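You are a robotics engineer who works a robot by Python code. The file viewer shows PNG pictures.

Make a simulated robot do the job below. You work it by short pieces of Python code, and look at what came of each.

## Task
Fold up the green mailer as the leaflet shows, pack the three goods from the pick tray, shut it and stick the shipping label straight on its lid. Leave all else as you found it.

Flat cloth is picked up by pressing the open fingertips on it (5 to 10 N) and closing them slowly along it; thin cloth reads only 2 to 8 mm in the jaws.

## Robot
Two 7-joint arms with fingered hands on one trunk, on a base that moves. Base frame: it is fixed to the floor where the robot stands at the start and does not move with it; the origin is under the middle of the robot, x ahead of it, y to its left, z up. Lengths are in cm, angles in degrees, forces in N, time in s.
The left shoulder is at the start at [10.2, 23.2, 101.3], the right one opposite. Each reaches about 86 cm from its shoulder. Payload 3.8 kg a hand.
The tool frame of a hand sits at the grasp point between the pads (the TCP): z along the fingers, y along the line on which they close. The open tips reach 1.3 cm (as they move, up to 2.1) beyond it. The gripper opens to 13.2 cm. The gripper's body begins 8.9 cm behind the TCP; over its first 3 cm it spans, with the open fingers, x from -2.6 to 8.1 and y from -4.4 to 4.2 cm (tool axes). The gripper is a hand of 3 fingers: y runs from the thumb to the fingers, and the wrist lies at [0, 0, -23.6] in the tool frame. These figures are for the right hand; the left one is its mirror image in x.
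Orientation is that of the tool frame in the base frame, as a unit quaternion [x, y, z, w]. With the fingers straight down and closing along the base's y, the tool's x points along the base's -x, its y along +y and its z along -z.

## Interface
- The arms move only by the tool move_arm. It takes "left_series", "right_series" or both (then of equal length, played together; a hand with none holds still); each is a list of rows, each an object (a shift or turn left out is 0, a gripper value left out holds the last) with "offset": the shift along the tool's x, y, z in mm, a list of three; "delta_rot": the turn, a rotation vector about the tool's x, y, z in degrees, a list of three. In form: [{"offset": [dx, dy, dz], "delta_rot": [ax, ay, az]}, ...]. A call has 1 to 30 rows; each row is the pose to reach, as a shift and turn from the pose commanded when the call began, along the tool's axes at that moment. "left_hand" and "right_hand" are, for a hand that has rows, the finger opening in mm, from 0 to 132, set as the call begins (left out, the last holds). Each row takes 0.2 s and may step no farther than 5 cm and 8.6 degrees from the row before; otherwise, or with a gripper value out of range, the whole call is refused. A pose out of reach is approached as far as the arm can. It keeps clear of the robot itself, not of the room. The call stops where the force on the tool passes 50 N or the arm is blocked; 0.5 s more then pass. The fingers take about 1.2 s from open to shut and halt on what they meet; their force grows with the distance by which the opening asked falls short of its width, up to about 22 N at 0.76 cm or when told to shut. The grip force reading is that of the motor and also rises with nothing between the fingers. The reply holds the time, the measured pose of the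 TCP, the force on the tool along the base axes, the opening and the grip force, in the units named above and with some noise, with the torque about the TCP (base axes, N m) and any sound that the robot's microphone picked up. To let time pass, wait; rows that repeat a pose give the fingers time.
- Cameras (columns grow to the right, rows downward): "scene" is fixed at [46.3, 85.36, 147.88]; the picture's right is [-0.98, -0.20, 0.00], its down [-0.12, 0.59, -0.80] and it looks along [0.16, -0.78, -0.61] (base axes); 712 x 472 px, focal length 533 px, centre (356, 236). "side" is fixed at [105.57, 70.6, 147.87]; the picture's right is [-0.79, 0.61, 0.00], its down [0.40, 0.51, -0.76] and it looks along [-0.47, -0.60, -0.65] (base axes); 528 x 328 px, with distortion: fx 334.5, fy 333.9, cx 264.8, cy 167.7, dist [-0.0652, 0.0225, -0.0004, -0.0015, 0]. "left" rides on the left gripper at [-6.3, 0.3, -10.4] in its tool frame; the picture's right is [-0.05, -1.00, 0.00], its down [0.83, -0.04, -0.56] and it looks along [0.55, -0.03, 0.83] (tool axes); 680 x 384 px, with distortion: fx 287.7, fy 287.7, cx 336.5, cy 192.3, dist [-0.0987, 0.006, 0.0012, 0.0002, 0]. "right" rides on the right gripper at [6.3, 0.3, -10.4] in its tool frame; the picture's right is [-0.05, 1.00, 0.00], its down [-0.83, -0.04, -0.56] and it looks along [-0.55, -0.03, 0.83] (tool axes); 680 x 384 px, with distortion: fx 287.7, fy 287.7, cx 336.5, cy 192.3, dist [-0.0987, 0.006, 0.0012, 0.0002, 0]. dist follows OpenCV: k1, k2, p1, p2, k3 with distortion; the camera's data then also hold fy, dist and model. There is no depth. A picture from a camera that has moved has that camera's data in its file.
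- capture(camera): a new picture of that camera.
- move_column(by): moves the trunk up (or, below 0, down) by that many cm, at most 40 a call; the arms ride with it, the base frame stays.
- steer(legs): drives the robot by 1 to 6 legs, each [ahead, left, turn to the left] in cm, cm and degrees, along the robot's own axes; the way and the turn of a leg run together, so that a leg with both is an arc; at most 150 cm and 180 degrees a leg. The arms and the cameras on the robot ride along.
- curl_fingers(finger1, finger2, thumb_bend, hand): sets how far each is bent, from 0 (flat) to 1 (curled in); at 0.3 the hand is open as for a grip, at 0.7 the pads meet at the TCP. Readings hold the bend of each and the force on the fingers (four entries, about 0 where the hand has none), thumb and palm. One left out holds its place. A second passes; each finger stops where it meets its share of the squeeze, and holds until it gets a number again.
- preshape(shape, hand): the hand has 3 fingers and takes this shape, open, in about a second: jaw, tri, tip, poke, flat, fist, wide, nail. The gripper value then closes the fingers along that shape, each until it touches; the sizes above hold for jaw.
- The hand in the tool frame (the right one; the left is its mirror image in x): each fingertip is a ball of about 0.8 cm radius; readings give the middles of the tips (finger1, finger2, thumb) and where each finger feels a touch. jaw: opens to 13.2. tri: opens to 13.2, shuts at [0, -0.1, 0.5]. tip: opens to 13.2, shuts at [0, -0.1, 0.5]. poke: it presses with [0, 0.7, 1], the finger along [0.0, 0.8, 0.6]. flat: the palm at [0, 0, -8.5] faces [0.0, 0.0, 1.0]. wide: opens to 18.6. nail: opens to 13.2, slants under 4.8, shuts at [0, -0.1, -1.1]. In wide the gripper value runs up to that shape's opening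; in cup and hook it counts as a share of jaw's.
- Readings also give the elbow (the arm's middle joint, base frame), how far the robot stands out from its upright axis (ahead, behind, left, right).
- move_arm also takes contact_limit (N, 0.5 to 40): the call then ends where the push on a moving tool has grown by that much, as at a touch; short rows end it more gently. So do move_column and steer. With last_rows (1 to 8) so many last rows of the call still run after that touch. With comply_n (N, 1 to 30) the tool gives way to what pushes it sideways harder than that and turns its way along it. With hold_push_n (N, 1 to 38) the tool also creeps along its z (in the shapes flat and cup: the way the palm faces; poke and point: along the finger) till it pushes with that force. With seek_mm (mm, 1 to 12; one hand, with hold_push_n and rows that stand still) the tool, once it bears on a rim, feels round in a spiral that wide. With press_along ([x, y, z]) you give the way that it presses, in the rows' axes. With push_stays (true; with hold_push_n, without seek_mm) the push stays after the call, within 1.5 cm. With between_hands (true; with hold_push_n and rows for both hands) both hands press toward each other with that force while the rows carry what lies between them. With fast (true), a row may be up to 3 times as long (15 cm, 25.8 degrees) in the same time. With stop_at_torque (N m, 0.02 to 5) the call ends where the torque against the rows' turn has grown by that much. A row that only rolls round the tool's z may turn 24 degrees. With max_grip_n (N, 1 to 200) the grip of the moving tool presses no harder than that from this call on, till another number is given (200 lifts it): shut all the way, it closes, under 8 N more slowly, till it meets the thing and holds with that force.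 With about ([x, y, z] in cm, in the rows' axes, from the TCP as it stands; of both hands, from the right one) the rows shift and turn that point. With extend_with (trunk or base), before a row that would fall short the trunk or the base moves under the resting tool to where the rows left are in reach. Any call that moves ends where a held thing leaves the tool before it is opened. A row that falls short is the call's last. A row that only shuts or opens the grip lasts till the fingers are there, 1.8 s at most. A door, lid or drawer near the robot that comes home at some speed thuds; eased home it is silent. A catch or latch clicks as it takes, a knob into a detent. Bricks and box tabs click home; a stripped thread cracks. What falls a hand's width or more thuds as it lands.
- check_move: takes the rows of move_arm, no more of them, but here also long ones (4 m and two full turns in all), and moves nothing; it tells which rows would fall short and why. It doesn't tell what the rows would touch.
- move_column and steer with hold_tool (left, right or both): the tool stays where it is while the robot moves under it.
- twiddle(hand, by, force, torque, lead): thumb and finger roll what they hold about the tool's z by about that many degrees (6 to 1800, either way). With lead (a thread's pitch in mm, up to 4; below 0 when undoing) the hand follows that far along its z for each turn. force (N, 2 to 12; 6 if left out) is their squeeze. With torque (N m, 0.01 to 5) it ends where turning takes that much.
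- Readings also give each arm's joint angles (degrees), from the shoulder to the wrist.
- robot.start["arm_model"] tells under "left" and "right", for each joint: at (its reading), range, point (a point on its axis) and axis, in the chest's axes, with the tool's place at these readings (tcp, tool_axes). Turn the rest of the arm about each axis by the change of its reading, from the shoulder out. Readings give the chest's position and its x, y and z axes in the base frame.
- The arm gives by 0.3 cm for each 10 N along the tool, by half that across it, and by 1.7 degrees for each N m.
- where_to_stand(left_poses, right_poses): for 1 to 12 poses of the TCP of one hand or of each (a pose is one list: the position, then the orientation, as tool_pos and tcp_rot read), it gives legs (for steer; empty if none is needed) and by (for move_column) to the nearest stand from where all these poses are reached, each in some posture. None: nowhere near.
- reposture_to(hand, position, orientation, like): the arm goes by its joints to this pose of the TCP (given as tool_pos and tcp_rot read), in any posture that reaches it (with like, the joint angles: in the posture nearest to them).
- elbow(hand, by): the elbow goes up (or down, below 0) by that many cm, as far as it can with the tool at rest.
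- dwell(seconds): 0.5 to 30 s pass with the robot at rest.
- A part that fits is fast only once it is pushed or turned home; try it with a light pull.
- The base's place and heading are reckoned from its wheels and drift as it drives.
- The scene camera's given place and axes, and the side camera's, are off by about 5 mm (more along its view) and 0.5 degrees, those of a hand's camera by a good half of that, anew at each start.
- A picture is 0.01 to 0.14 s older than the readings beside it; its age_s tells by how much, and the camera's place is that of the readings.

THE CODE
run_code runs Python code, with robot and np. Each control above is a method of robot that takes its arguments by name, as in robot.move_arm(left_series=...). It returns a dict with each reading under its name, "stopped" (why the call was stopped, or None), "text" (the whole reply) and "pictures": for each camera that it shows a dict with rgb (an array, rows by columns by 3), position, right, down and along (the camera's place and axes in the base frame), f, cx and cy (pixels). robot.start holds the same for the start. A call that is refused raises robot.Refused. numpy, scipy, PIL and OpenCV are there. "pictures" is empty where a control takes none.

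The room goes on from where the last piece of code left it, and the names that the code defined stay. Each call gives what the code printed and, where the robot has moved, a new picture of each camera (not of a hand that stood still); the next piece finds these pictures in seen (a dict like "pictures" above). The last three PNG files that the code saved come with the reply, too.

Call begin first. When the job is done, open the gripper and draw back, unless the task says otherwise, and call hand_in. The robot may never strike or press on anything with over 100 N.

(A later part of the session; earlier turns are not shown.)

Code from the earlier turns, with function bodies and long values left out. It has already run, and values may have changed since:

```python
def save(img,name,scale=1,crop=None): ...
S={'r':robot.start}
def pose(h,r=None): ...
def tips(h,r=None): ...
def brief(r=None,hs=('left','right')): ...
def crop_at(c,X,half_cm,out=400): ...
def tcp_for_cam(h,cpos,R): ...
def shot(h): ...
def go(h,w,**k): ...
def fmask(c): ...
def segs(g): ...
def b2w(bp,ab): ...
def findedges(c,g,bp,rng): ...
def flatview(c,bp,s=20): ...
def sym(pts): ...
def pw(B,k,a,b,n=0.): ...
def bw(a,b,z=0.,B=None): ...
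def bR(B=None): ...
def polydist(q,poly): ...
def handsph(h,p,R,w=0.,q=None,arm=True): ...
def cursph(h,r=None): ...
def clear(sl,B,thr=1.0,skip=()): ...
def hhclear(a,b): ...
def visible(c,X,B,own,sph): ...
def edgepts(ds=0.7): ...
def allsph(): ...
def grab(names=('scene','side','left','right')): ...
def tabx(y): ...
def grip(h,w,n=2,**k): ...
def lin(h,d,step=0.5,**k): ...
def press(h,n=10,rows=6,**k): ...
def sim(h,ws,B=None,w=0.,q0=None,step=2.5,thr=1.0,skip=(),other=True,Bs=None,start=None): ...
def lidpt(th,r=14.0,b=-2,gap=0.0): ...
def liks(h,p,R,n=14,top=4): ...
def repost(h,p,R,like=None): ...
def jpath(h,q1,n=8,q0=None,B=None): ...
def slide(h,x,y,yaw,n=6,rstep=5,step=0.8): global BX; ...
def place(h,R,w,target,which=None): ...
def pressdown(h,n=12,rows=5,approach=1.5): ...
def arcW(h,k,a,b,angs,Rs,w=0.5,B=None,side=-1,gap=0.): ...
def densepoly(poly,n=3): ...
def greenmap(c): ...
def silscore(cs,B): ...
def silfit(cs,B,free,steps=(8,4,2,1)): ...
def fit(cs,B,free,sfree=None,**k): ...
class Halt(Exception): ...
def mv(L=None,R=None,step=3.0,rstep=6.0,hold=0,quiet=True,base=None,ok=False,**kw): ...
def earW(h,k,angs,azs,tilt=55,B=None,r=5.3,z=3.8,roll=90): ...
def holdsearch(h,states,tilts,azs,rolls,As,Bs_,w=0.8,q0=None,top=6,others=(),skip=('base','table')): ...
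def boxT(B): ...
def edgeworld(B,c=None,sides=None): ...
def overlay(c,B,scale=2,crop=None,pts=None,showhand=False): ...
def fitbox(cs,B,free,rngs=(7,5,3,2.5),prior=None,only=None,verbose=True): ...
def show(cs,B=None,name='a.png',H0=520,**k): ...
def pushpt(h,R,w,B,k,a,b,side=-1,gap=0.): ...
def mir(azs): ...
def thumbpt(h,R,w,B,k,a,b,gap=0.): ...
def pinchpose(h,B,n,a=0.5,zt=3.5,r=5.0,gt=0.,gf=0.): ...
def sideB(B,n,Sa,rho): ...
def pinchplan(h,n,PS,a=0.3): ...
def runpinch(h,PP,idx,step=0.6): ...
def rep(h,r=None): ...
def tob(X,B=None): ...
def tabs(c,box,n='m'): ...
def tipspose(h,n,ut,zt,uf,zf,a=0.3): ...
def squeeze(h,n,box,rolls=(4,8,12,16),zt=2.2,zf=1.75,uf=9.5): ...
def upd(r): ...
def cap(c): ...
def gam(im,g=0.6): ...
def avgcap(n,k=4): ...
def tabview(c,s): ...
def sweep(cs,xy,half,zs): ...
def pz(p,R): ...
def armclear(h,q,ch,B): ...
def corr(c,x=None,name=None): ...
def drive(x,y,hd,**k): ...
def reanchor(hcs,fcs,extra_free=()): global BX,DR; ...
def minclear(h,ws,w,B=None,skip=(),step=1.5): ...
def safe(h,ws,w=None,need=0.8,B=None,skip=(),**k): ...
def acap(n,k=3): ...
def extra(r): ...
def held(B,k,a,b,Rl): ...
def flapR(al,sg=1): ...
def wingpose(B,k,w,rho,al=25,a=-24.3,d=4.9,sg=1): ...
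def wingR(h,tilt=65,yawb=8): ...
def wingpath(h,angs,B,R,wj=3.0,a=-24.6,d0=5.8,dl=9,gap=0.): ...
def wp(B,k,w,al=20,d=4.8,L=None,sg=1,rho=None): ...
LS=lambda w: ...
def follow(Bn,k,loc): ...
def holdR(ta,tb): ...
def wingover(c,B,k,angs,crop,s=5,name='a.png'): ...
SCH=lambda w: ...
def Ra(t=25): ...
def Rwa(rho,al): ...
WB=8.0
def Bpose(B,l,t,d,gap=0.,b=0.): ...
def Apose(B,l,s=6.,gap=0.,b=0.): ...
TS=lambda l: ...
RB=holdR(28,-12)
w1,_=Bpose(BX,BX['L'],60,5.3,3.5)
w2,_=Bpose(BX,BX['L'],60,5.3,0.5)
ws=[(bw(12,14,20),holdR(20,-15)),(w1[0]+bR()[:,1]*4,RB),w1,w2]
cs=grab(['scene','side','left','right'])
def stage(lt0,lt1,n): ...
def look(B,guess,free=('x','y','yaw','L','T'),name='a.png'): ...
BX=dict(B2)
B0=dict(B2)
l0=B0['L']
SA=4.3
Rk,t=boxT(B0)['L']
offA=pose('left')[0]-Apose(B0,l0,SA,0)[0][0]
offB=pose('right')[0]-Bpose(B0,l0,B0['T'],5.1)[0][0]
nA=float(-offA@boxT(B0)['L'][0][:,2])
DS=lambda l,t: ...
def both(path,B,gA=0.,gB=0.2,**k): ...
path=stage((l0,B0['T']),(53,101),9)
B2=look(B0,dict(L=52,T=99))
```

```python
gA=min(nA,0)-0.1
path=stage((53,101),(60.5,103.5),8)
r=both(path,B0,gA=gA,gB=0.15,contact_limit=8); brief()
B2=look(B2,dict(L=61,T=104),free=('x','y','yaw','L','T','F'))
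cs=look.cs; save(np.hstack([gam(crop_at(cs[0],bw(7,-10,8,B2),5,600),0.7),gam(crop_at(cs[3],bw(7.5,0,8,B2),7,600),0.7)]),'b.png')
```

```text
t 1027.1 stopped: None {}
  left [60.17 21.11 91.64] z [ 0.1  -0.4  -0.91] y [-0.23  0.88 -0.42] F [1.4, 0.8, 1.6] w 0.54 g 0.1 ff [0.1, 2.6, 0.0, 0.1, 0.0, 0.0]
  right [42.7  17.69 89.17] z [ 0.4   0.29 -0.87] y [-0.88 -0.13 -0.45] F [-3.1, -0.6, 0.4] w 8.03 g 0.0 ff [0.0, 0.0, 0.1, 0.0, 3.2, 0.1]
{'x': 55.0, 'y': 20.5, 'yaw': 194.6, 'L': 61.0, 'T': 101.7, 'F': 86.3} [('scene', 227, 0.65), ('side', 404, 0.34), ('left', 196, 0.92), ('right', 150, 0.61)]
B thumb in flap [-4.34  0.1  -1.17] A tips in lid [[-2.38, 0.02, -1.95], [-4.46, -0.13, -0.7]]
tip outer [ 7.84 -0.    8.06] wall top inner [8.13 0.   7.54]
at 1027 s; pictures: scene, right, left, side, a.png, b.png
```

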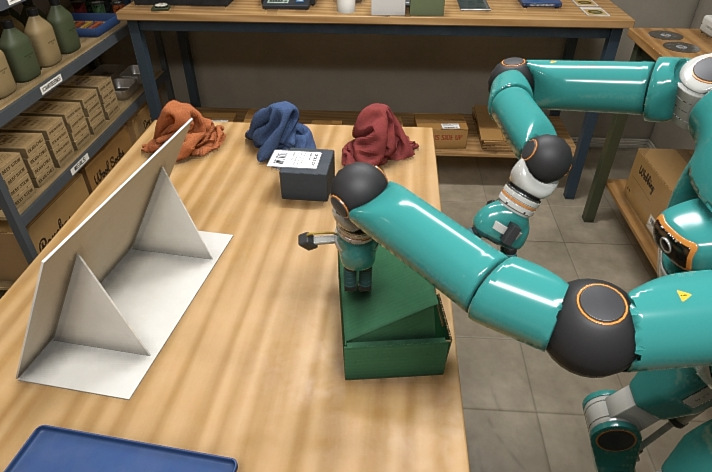

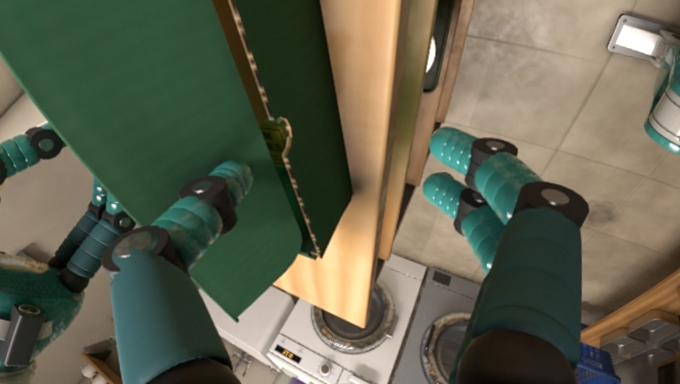

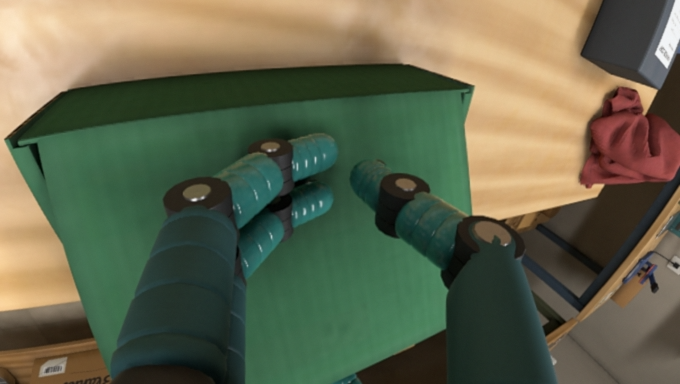

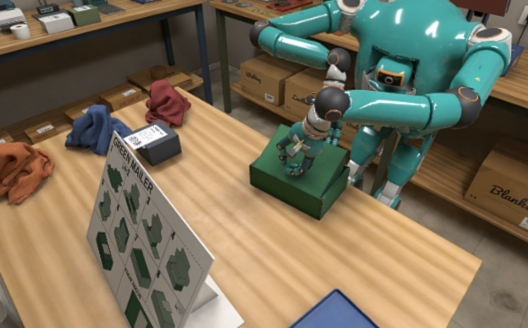

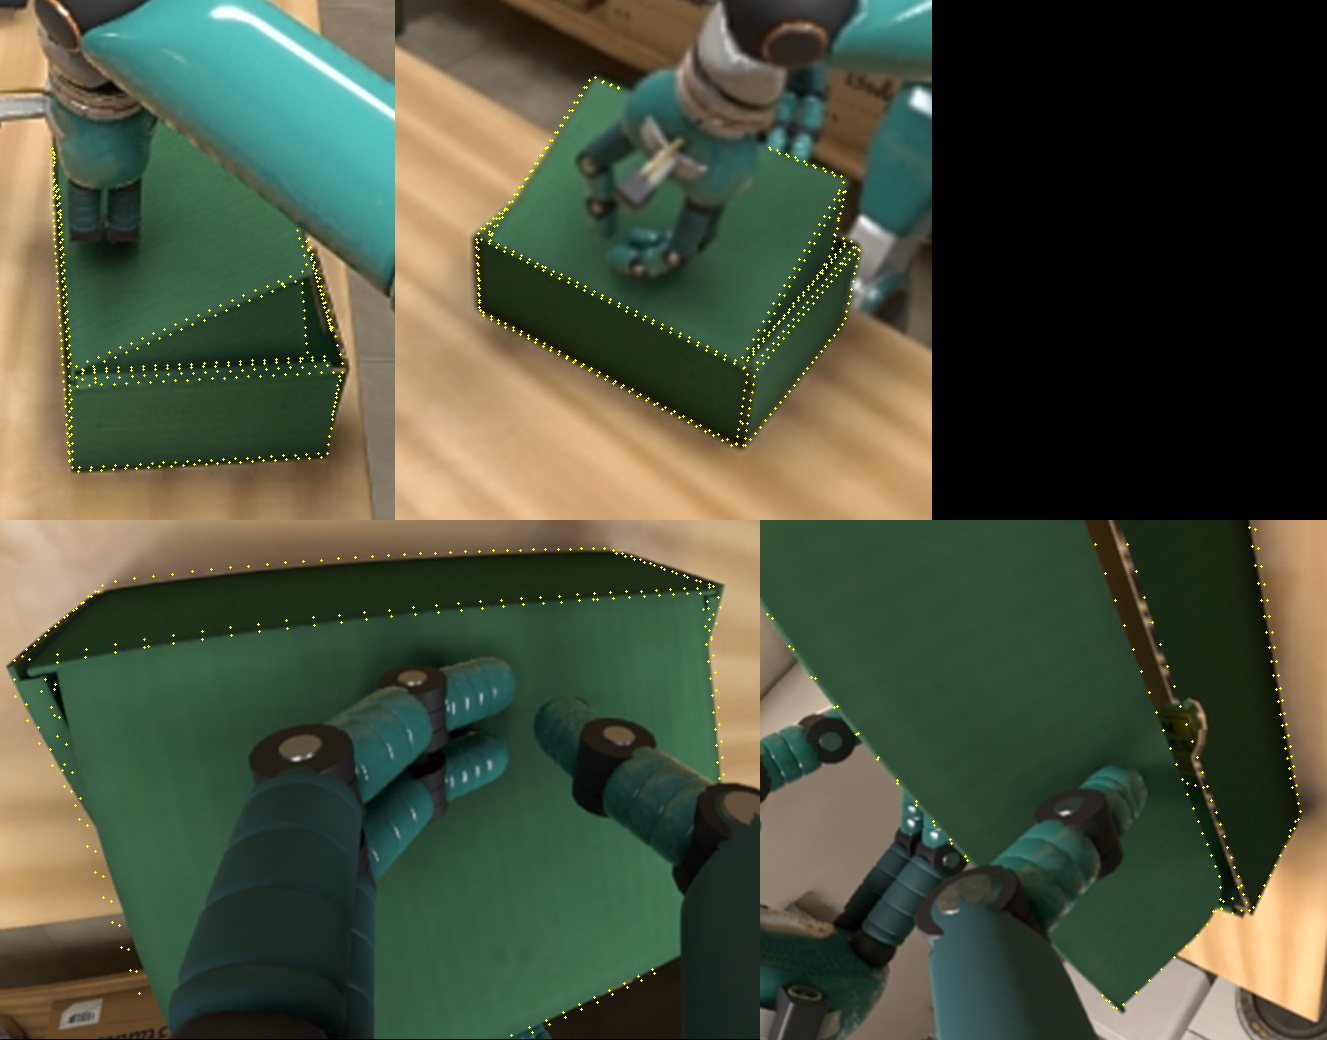

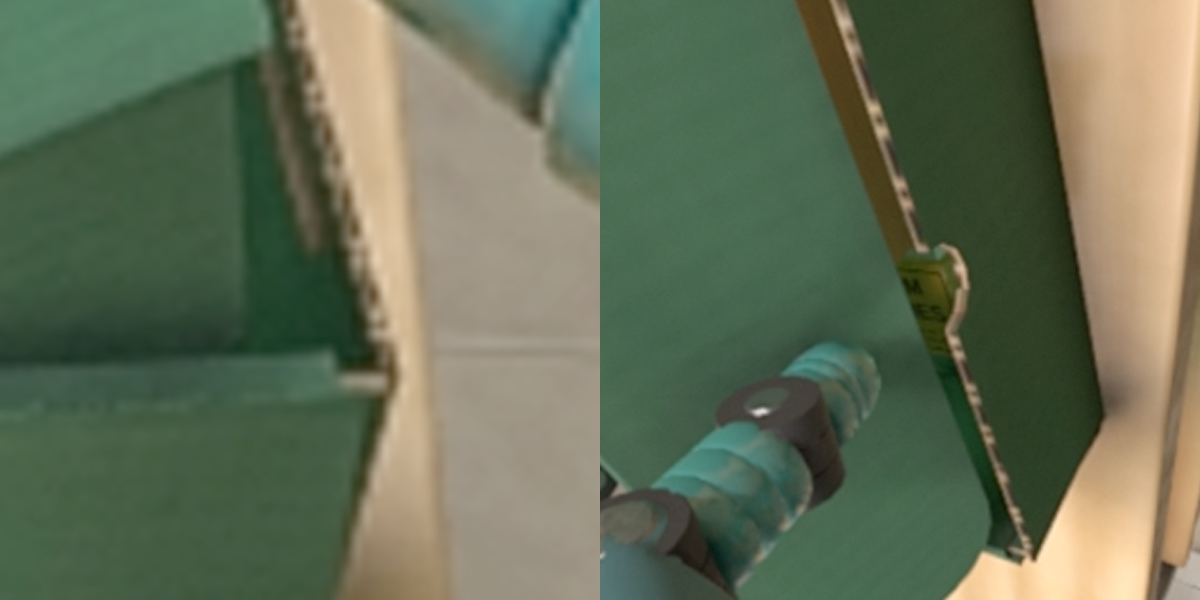

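```python
path=stage((60.5,103.5),(63,104.5),3)+stage((63,104.5),(68.5,104),6)
r=both(path,B0,gA=gA,gB=0.15,contact_limit=6); brief()
B2=look(B2,dict(L=69,T=102),free=('x','y','yaw','L','T','F'))
cs=look.cs; save(np.hstack([gam(crop_at(cs[0],bw(7,-10,8,B2),5,600),0.7),gam(crop_at(cs[3],bw(7.5,0,8,B2),7,600),0.7)]),'b.png')
```

```text
t 1029.3 stopped: None {}
  left [59.57 21.06 90.95] z [ 0.11 -0.41 -0.91] y [-0.23  0.88 -0.43] F [0.8, 0.9, 3.7] w 0.5 g 0.0 ff [0.0, 3.2, 0.0, 0.1, 0.0, 0.1]
  right [42.49 17.69 86.6 ] z [ 0.39  0.3  -0.87] y [-0.88 -0.13 -0.45] F [-3.1, 0.1, 0.6] w 8.03 g 0.1 ff [0.0, 0.1, 0.1, 0.0, 2.5, 0.0]
{'x': 54.9, 'y': 20.6, 'yaw': 194.7, 'L': 70.6, 'T': 105.1, 'F': 88.7} [('scene', 240, 0.67), ('side', 406, 0.4), ('left', 221, 0.89), ('right', 122, 0.75)]
B thumb in flap [-4.18  0.05 -1.28] A tips in lid [[-2.31, -0.02, -1.48], [-4.57, -0.17, -0.6]]
tip outer [7.26 0.   5.42] wall top inner [7.81 0.   7.55]
at 1029 s; pictures: scene, right, left, side, a.png, b.png
```

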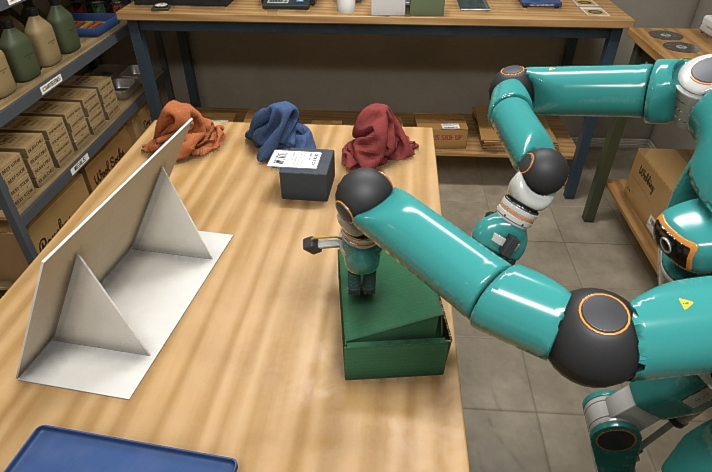

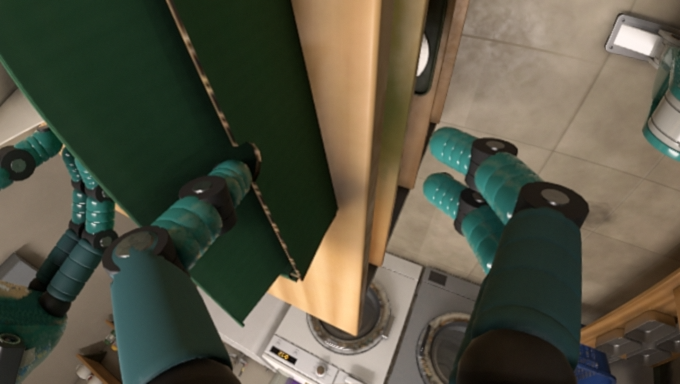

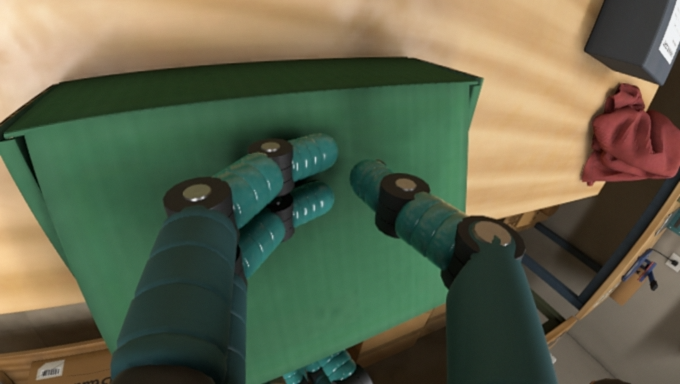

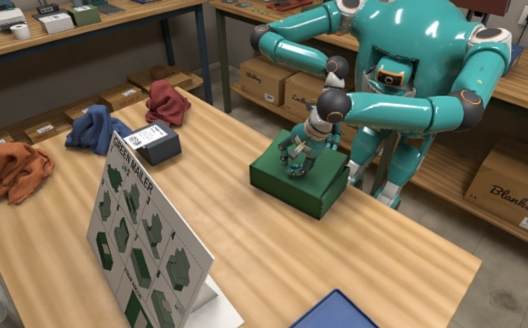

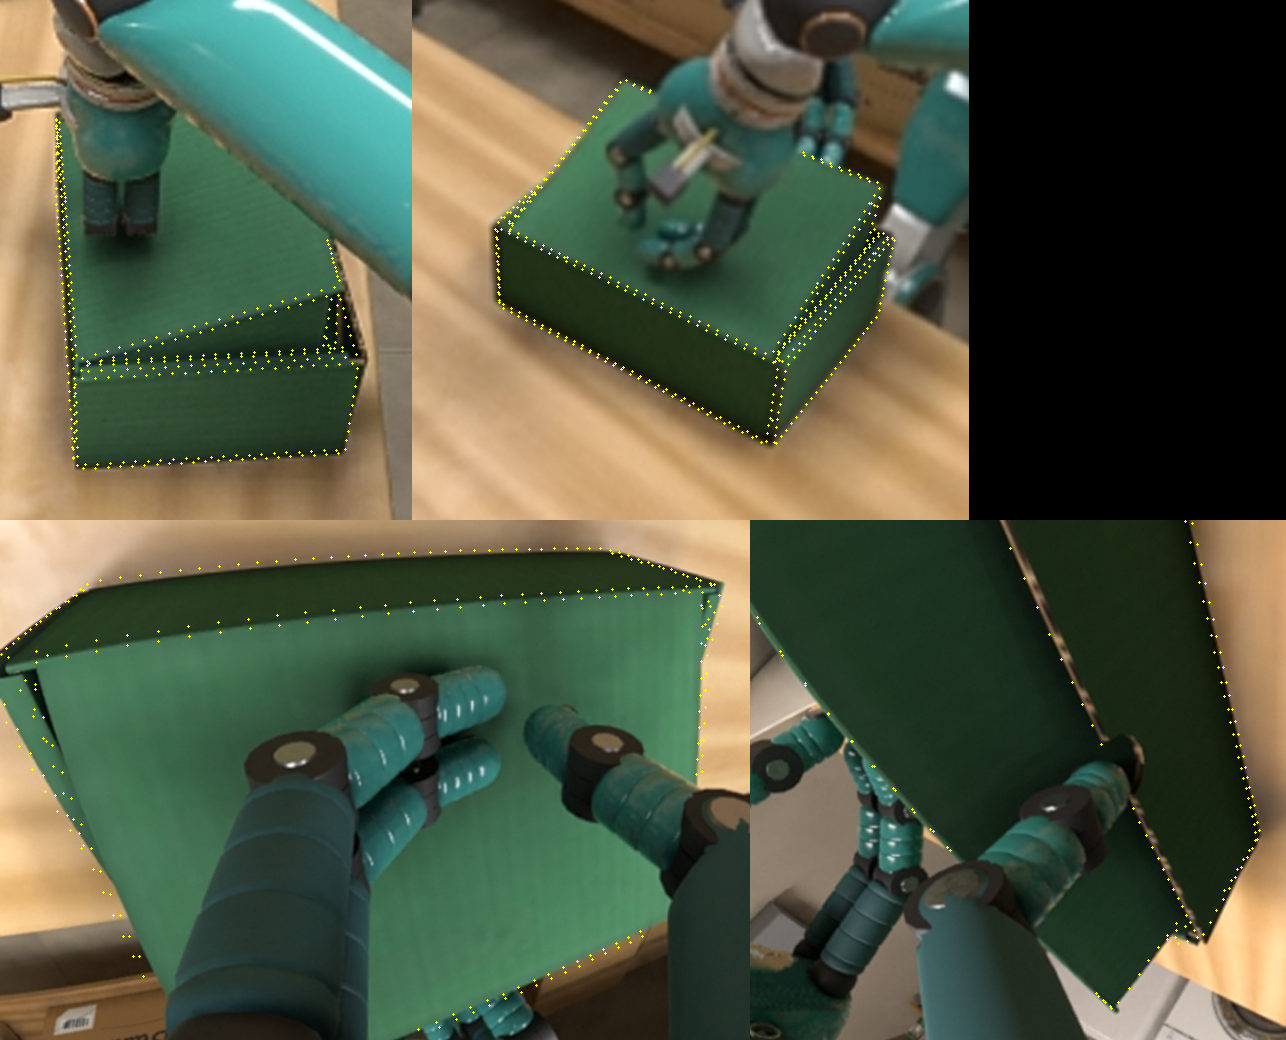

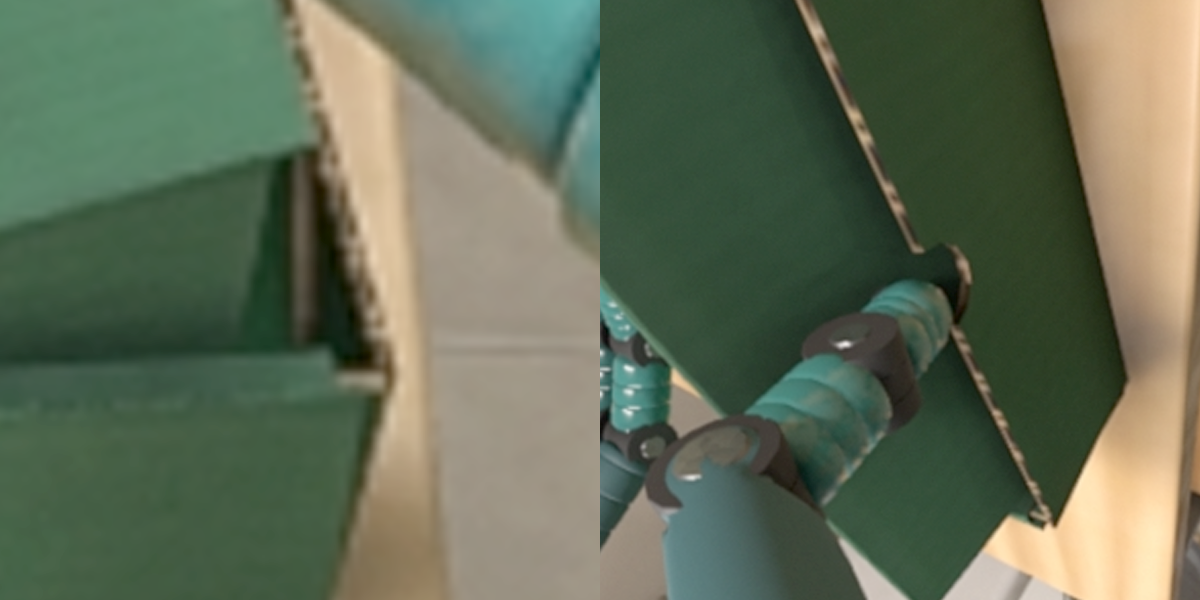

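```python
BX=dict(B2)
p,R=pose('right'); ah=bR()[:,0]
r=go('right',[(p+ah*1.2+[0,0,0.5],R)],step=0.2)
r=go('right',[(p+ah*3+[0,0,1.5],R)],step=0.6); brief()
B2=look(B2,dict(L=69,T=98,F=86),free=('x','y','yaw','L','T','F'))
cs=look.cs; save(np.hstack([gam(crop_at(cs[0],bw(7,-10,8,B2),5,600),0.7),gam(crop_at(cs[3],bw(7.5,0,8,B2),7,600),0.7)]),'b.png')
```

```text
t 1032.3 stopped: None {}
  left [59.58 21.07 90.99] z [ 0.1  -0.41 -0.91] y [-0.23  0.88 -0.42] F [1.0, 0.2, 4.2] w 0.44 g 0.0 ff [0.1, 4.4, 0.0, 0.1, 0.0, 0.1]
  right [39.5  16.77 87.99] z [ 0.39  0.3  -0.87] y [-0.88 -0.13 -0.45] F [-0.2, -0.2, 0.1] w 8.04 g 0.0 ff [0.0, 0.1, 0.1, 0.1, 0.1, 0.1]
{'x': 54.9, 'y': 20.5, 'yaw': 194.6, 'L': 70.5, 'T': 100.8, 'F': 85.9} [('scene', 254, 0.61), ('side', 409, 0.41), ('left', 211, 0.92), ('right', 121, 0.7)]
B thumb in flap [-3.36  0.2  -4.24] A tips in lid [[-2.33, -0.07, -1.51], [-4.59, -0.21, -0.63]]
tip outer [ 7.79 -0.    5.53] wall top inner [8.19 0.   7.53]
at 1032 s; pictures: scene, right, side, a.png, b.png
```

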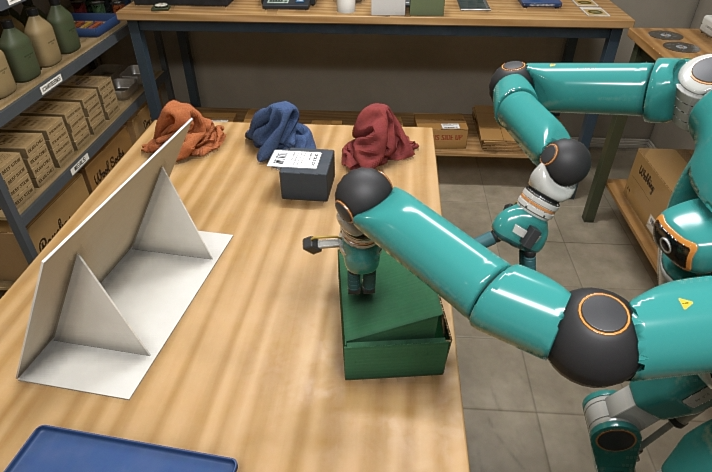

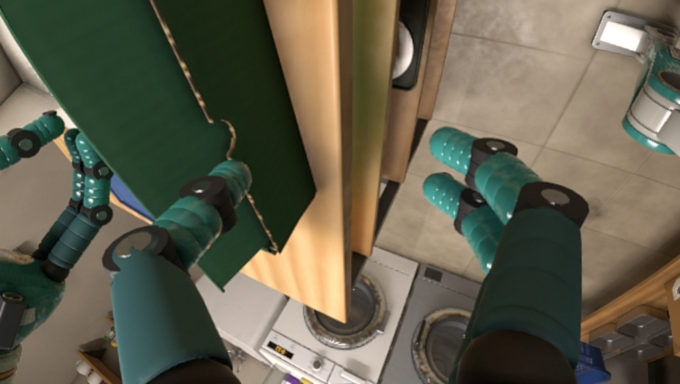

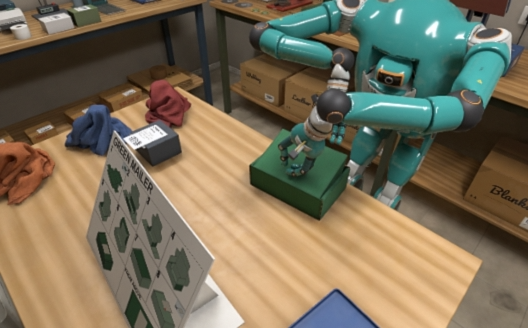

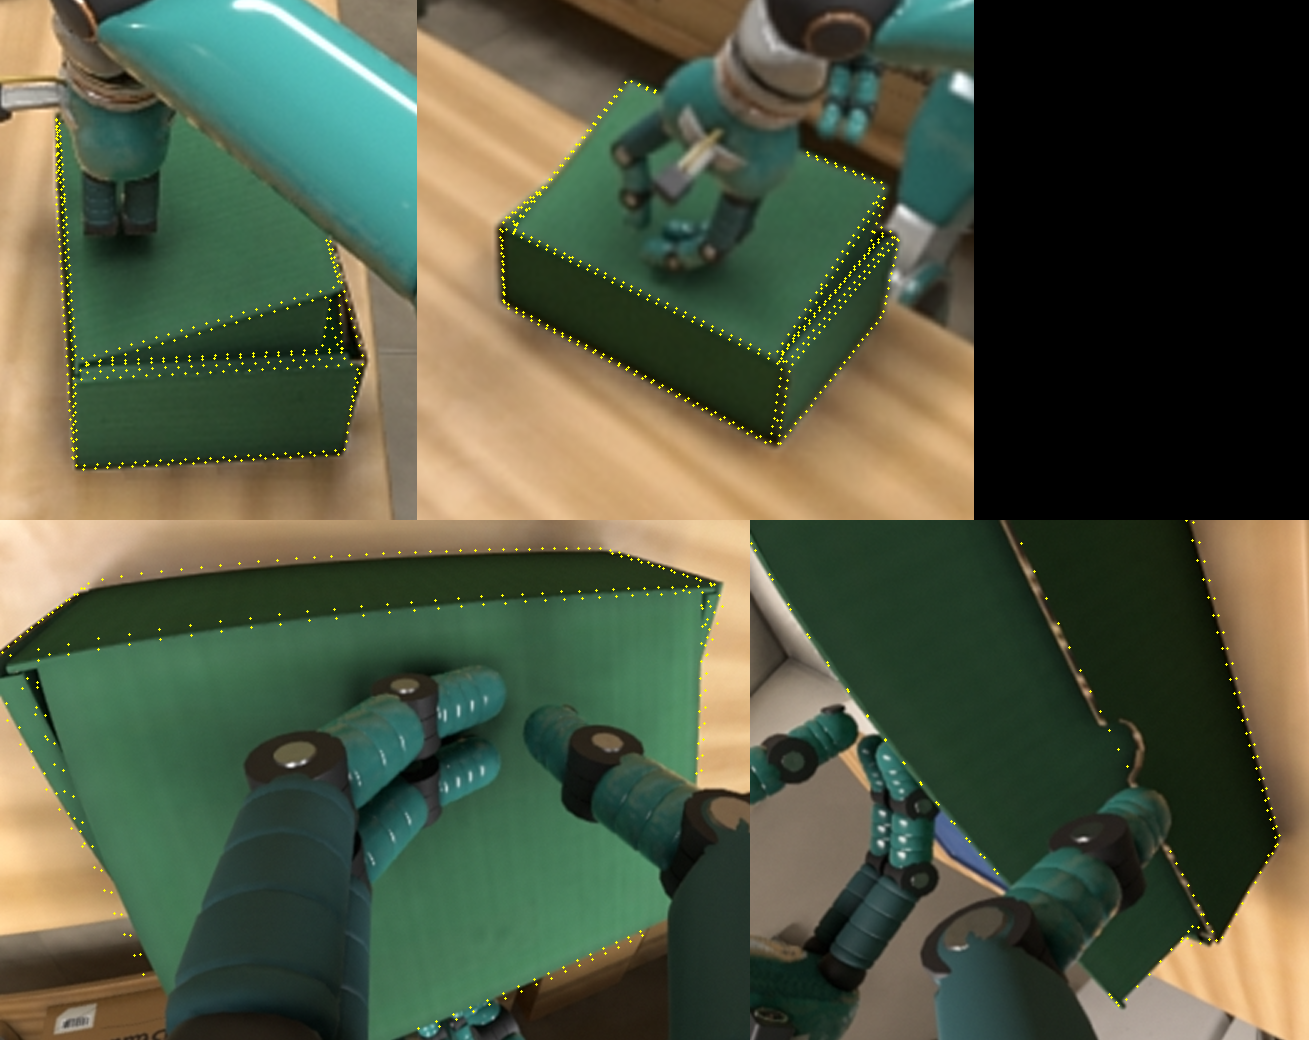

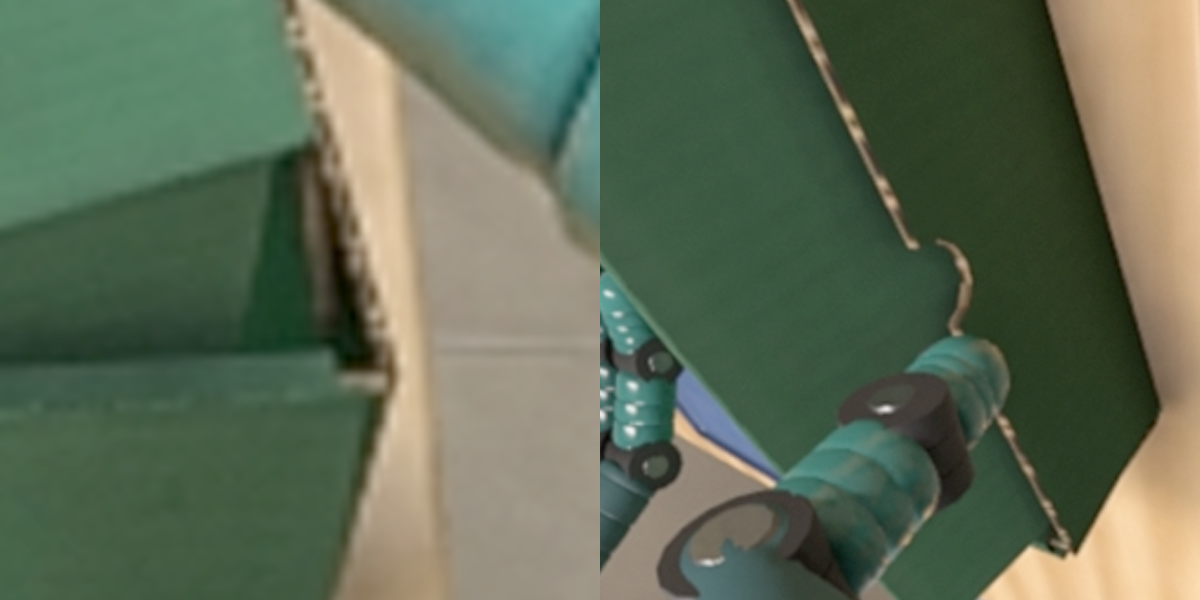

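```python
BX=dict(B2)
def Lp(B,l,s=13.2,gap=0.,b=0.): return (thumbpt('right',RB,WB,dict(B,L=l),'L',-15.25-s,b,gap),RB)
p,R=pose('right')
r=safe('right',[(p+[0,0,7],R),Lp(BX,BX['L'],gap=2.0),Lp(BX,BX['L'],gap=0.6)],need=0.4,step=1.2)
r=go('right',[Lp(BX,l,gap=0.2) for l in np.arange(BX['L'],92.1,1.0)],step=0.4,contact_limit=9); brief(); print(np.round([tob(t) for t in tips('right')],2), r.get('heard'))
B2=look(BX,dict(L=88,T=90),free=('x','y','yaw','L','F'))
```

```text
t 1040.8 stopped: None {}
  left [59.59 20.94 90.88] z [ 0.11 -0.41 -0.91] y [-0.23  0.88 -0.42] F [-0.6, -0.2, -1.2] w 0.5 g 0.1 ff [0.0, 0.0, 0.1, 0.0, 0.0, 0.0]
  right [44.91 18.33 86.63] z [ 0.41  0.29 -0.87] y [-0.88 -0.13 -0.46] F [0.7, 0.0, 1.2] w 7.98 g 0.0 ff [0.0, 0.0, 0.0, 0.1, 1.2, 0.0]
[[14.24  0.29  3.64]
 [14.28 -2.13  4.1 ]
 [ 5.76  0.07  8.37]] None
{'x': 54.9, 'y': 20.4, 'yaw': 194.9, 'L': 89.5, 'F': 88.5} [('scene', 257, 0.63), ('side', 456, 0.32), ('left', 307, 0.86), ('right', 187, 0.93)]
B thumb in flap [ 0.91 -0.05  1.73] A tips in lid [[-1.63, -0.0, -2.07], [-3.98, -0.07, -1.85]]
tip outer [8.1  0.   0.61] wall top inner [ 7.84 -0.    7.55]
at 1041 s; pictures: scene, right, side, a.png
```

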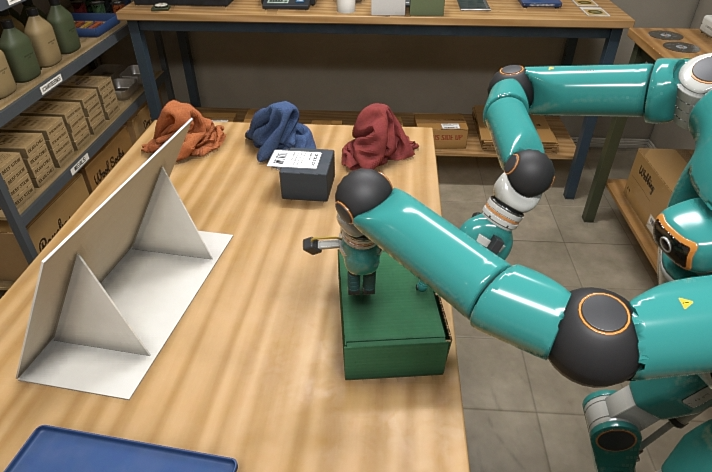

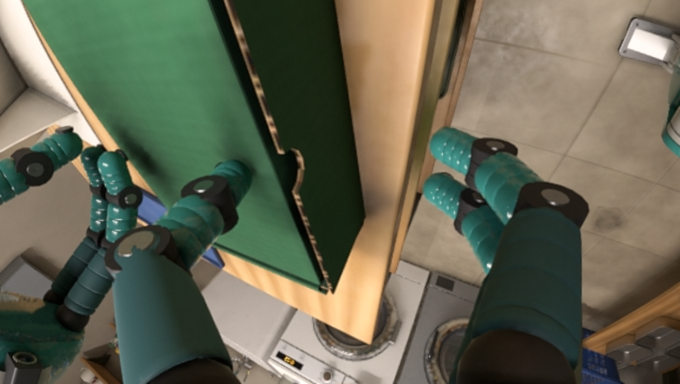

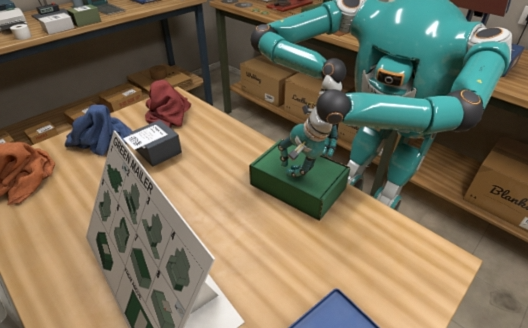

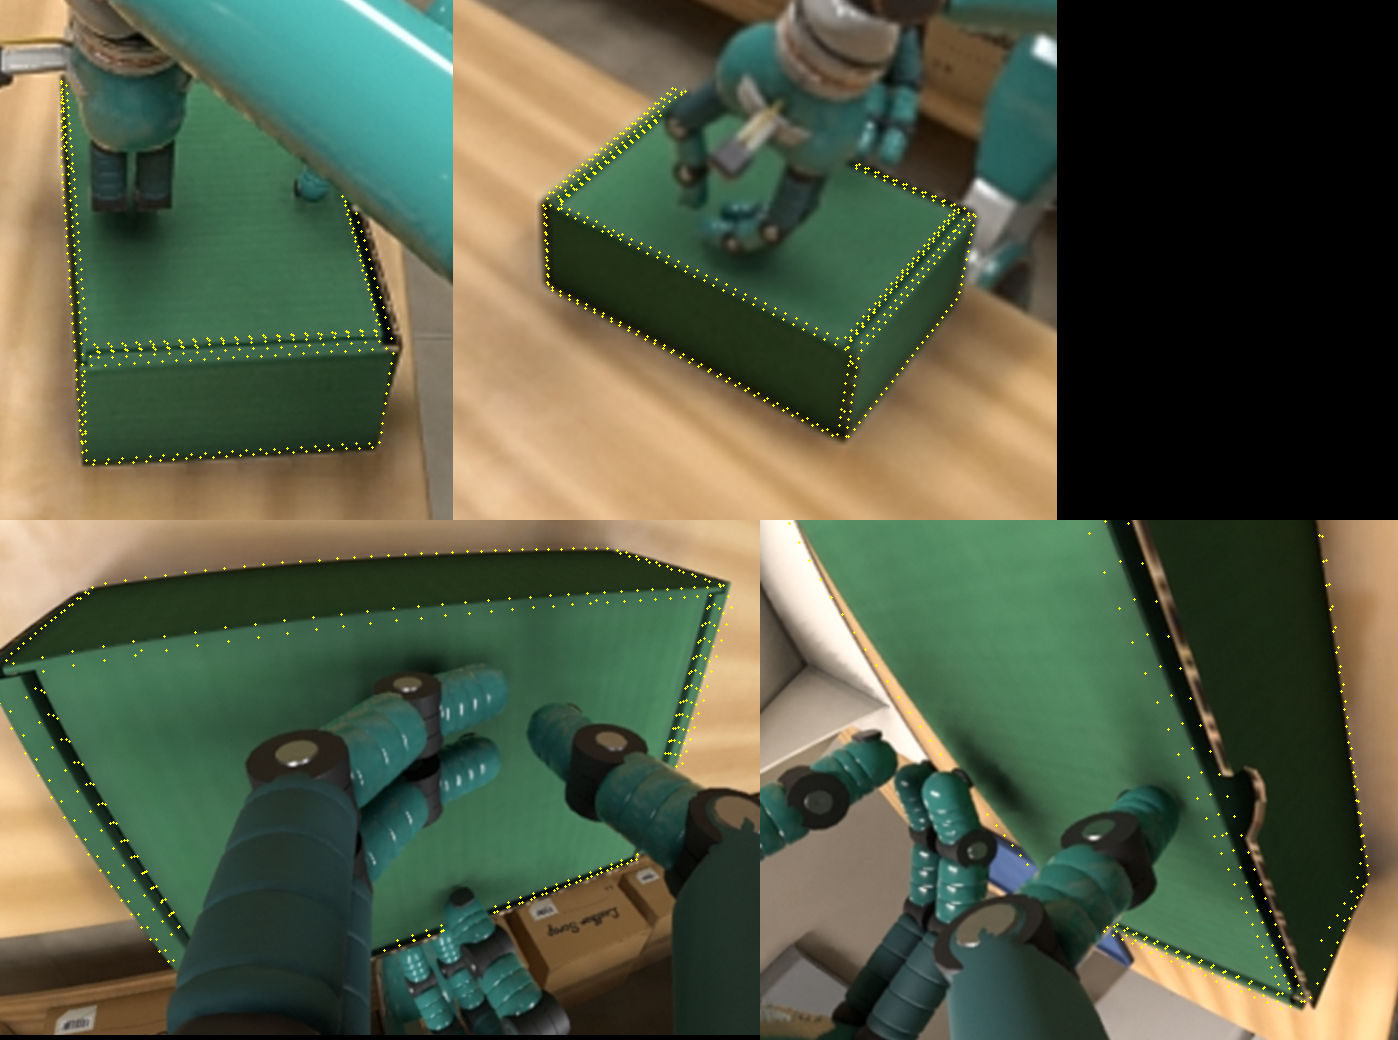

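```python
p,R=pose('left'); r=go('left',[(p+[0,0,5],R)],step=1)
p,R=pose('right'); r=go('right',[(p-[0,0,1.2],R)],step=0.1,contact_limit=5); brief(); print(np.round(tob(tips('right')[2]),2))
r=upd(robot.dwell(seconds=4)); print(r['right_mean force'])
B2=look(B2,dict(L=91,T=86),free=('x','y','yaw','L','F'),name='b.png')
p,R=pose('right')
for dz in (0.3,0.6,1.0,1.5,2.5):
    r=go('right',[(p+[0,0,dz],R)],step=0.15,hold=1); print(dz,np.round(tob(tips('right')[2]),2),r['right_finger forces'][4])
r=go('right',[(p+[0,0,6],R)],step=1)
B2=look(B2,dict(L=89,T=88),free=('x','y','yaw','L','F'))
```

```text
note: {'stopped in row 10 (right hand)': "the force on the tool changed by as much as was asked; the commanded pose now lies on the row's line, as far along as the tool got"}
t 1044.7 stopped: stopped in row 10 (right hand): the force on the tool changed by as much as was asked; the commanded pose now lies on the row's line, as far along as the tool got {}
  right [44.99 18.39 86.18] z [ 0.41  0.29 -0.86] y [-0.88 -0.13 -0.46] F [1.2, -1.8, 3.6] w 8.06 g 0.0 ff [0.0, 0.0, 0.1, 0.1, 3.5, 0.1]
t 1044.7 stopped: stopped in row 10 (right hand): the force on the tool changed by as much as was asked; the commanded pose now lies on the row's line, as far along as the tool got {}
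  left [59.56 21.   95.79] z [ 0.11 -0.41 -0.91] y [-0.23  0.88 -0.42] F [-0.7, 0.7, -0.2] w 0.5 g 0.1 ff [0.1, 0.1, 0.1, 0.0, 0.1, 0.1]
  right [44.99 18.39 86.18] z [ 0.41  0.29 -0.86] y [-0.88 -0.13 -0.46] F [1.2, -1.8, 3.6] w 8.06 g 0.0 ff [0.0, 0.0, 0.1, 0.1, 3.5, 0.1]
[5.58 0.05 8.01]
[0.28, -0.58, 3.51]
{'x': 54.9, 'y': 20.4, 'yaw': 194.8, 'L': 88.7, 'F': 88.6} [('scene', 281, 0.5), ('side', 493, 0.26), ('left', 318, 0.94), ('right', 180, 0.75)]
B thumb in flap [ 0.29 -0.17  1.97] A tips in lid [[-1.72, -0.08, -6.96], [-4.07, -0.14, -6.72]]
tip outer [8.12 0.   0.81] wall top inner [7.83 0.   7.55]
0.3 [5.79 0.12 8.18] 0.9
0.6 [ 5.6  -0.16  8.32] 0.0
1.0 [5.73 0.03 8.95] 0.1
1.5 [ 5.77 -0.1   9.66] 0.1
2.5 [ 5.57 -0.15 10.24] 0.0
{'x': 54.9, 'y': 20.5, 'yaw': 194.6, 'L': 88.0, 'F': 88.9} [('scene', 283, 0.48), ('side', 469, 0.3), ('left', 305, 1.1), ('right', 204, 1.19)]
B thumb in flap [ 6.09 -0.25  1.41] A tips in lid [[-1.8, -0.08, -6.93], [-4.15, -0.14, -6.66]]
tip outer [8.   0.   0.99] wall top inner [ 7.79 -0.    7.55]
at 1056 s; pictures: scene, right, left, side, b.png, a.png
```

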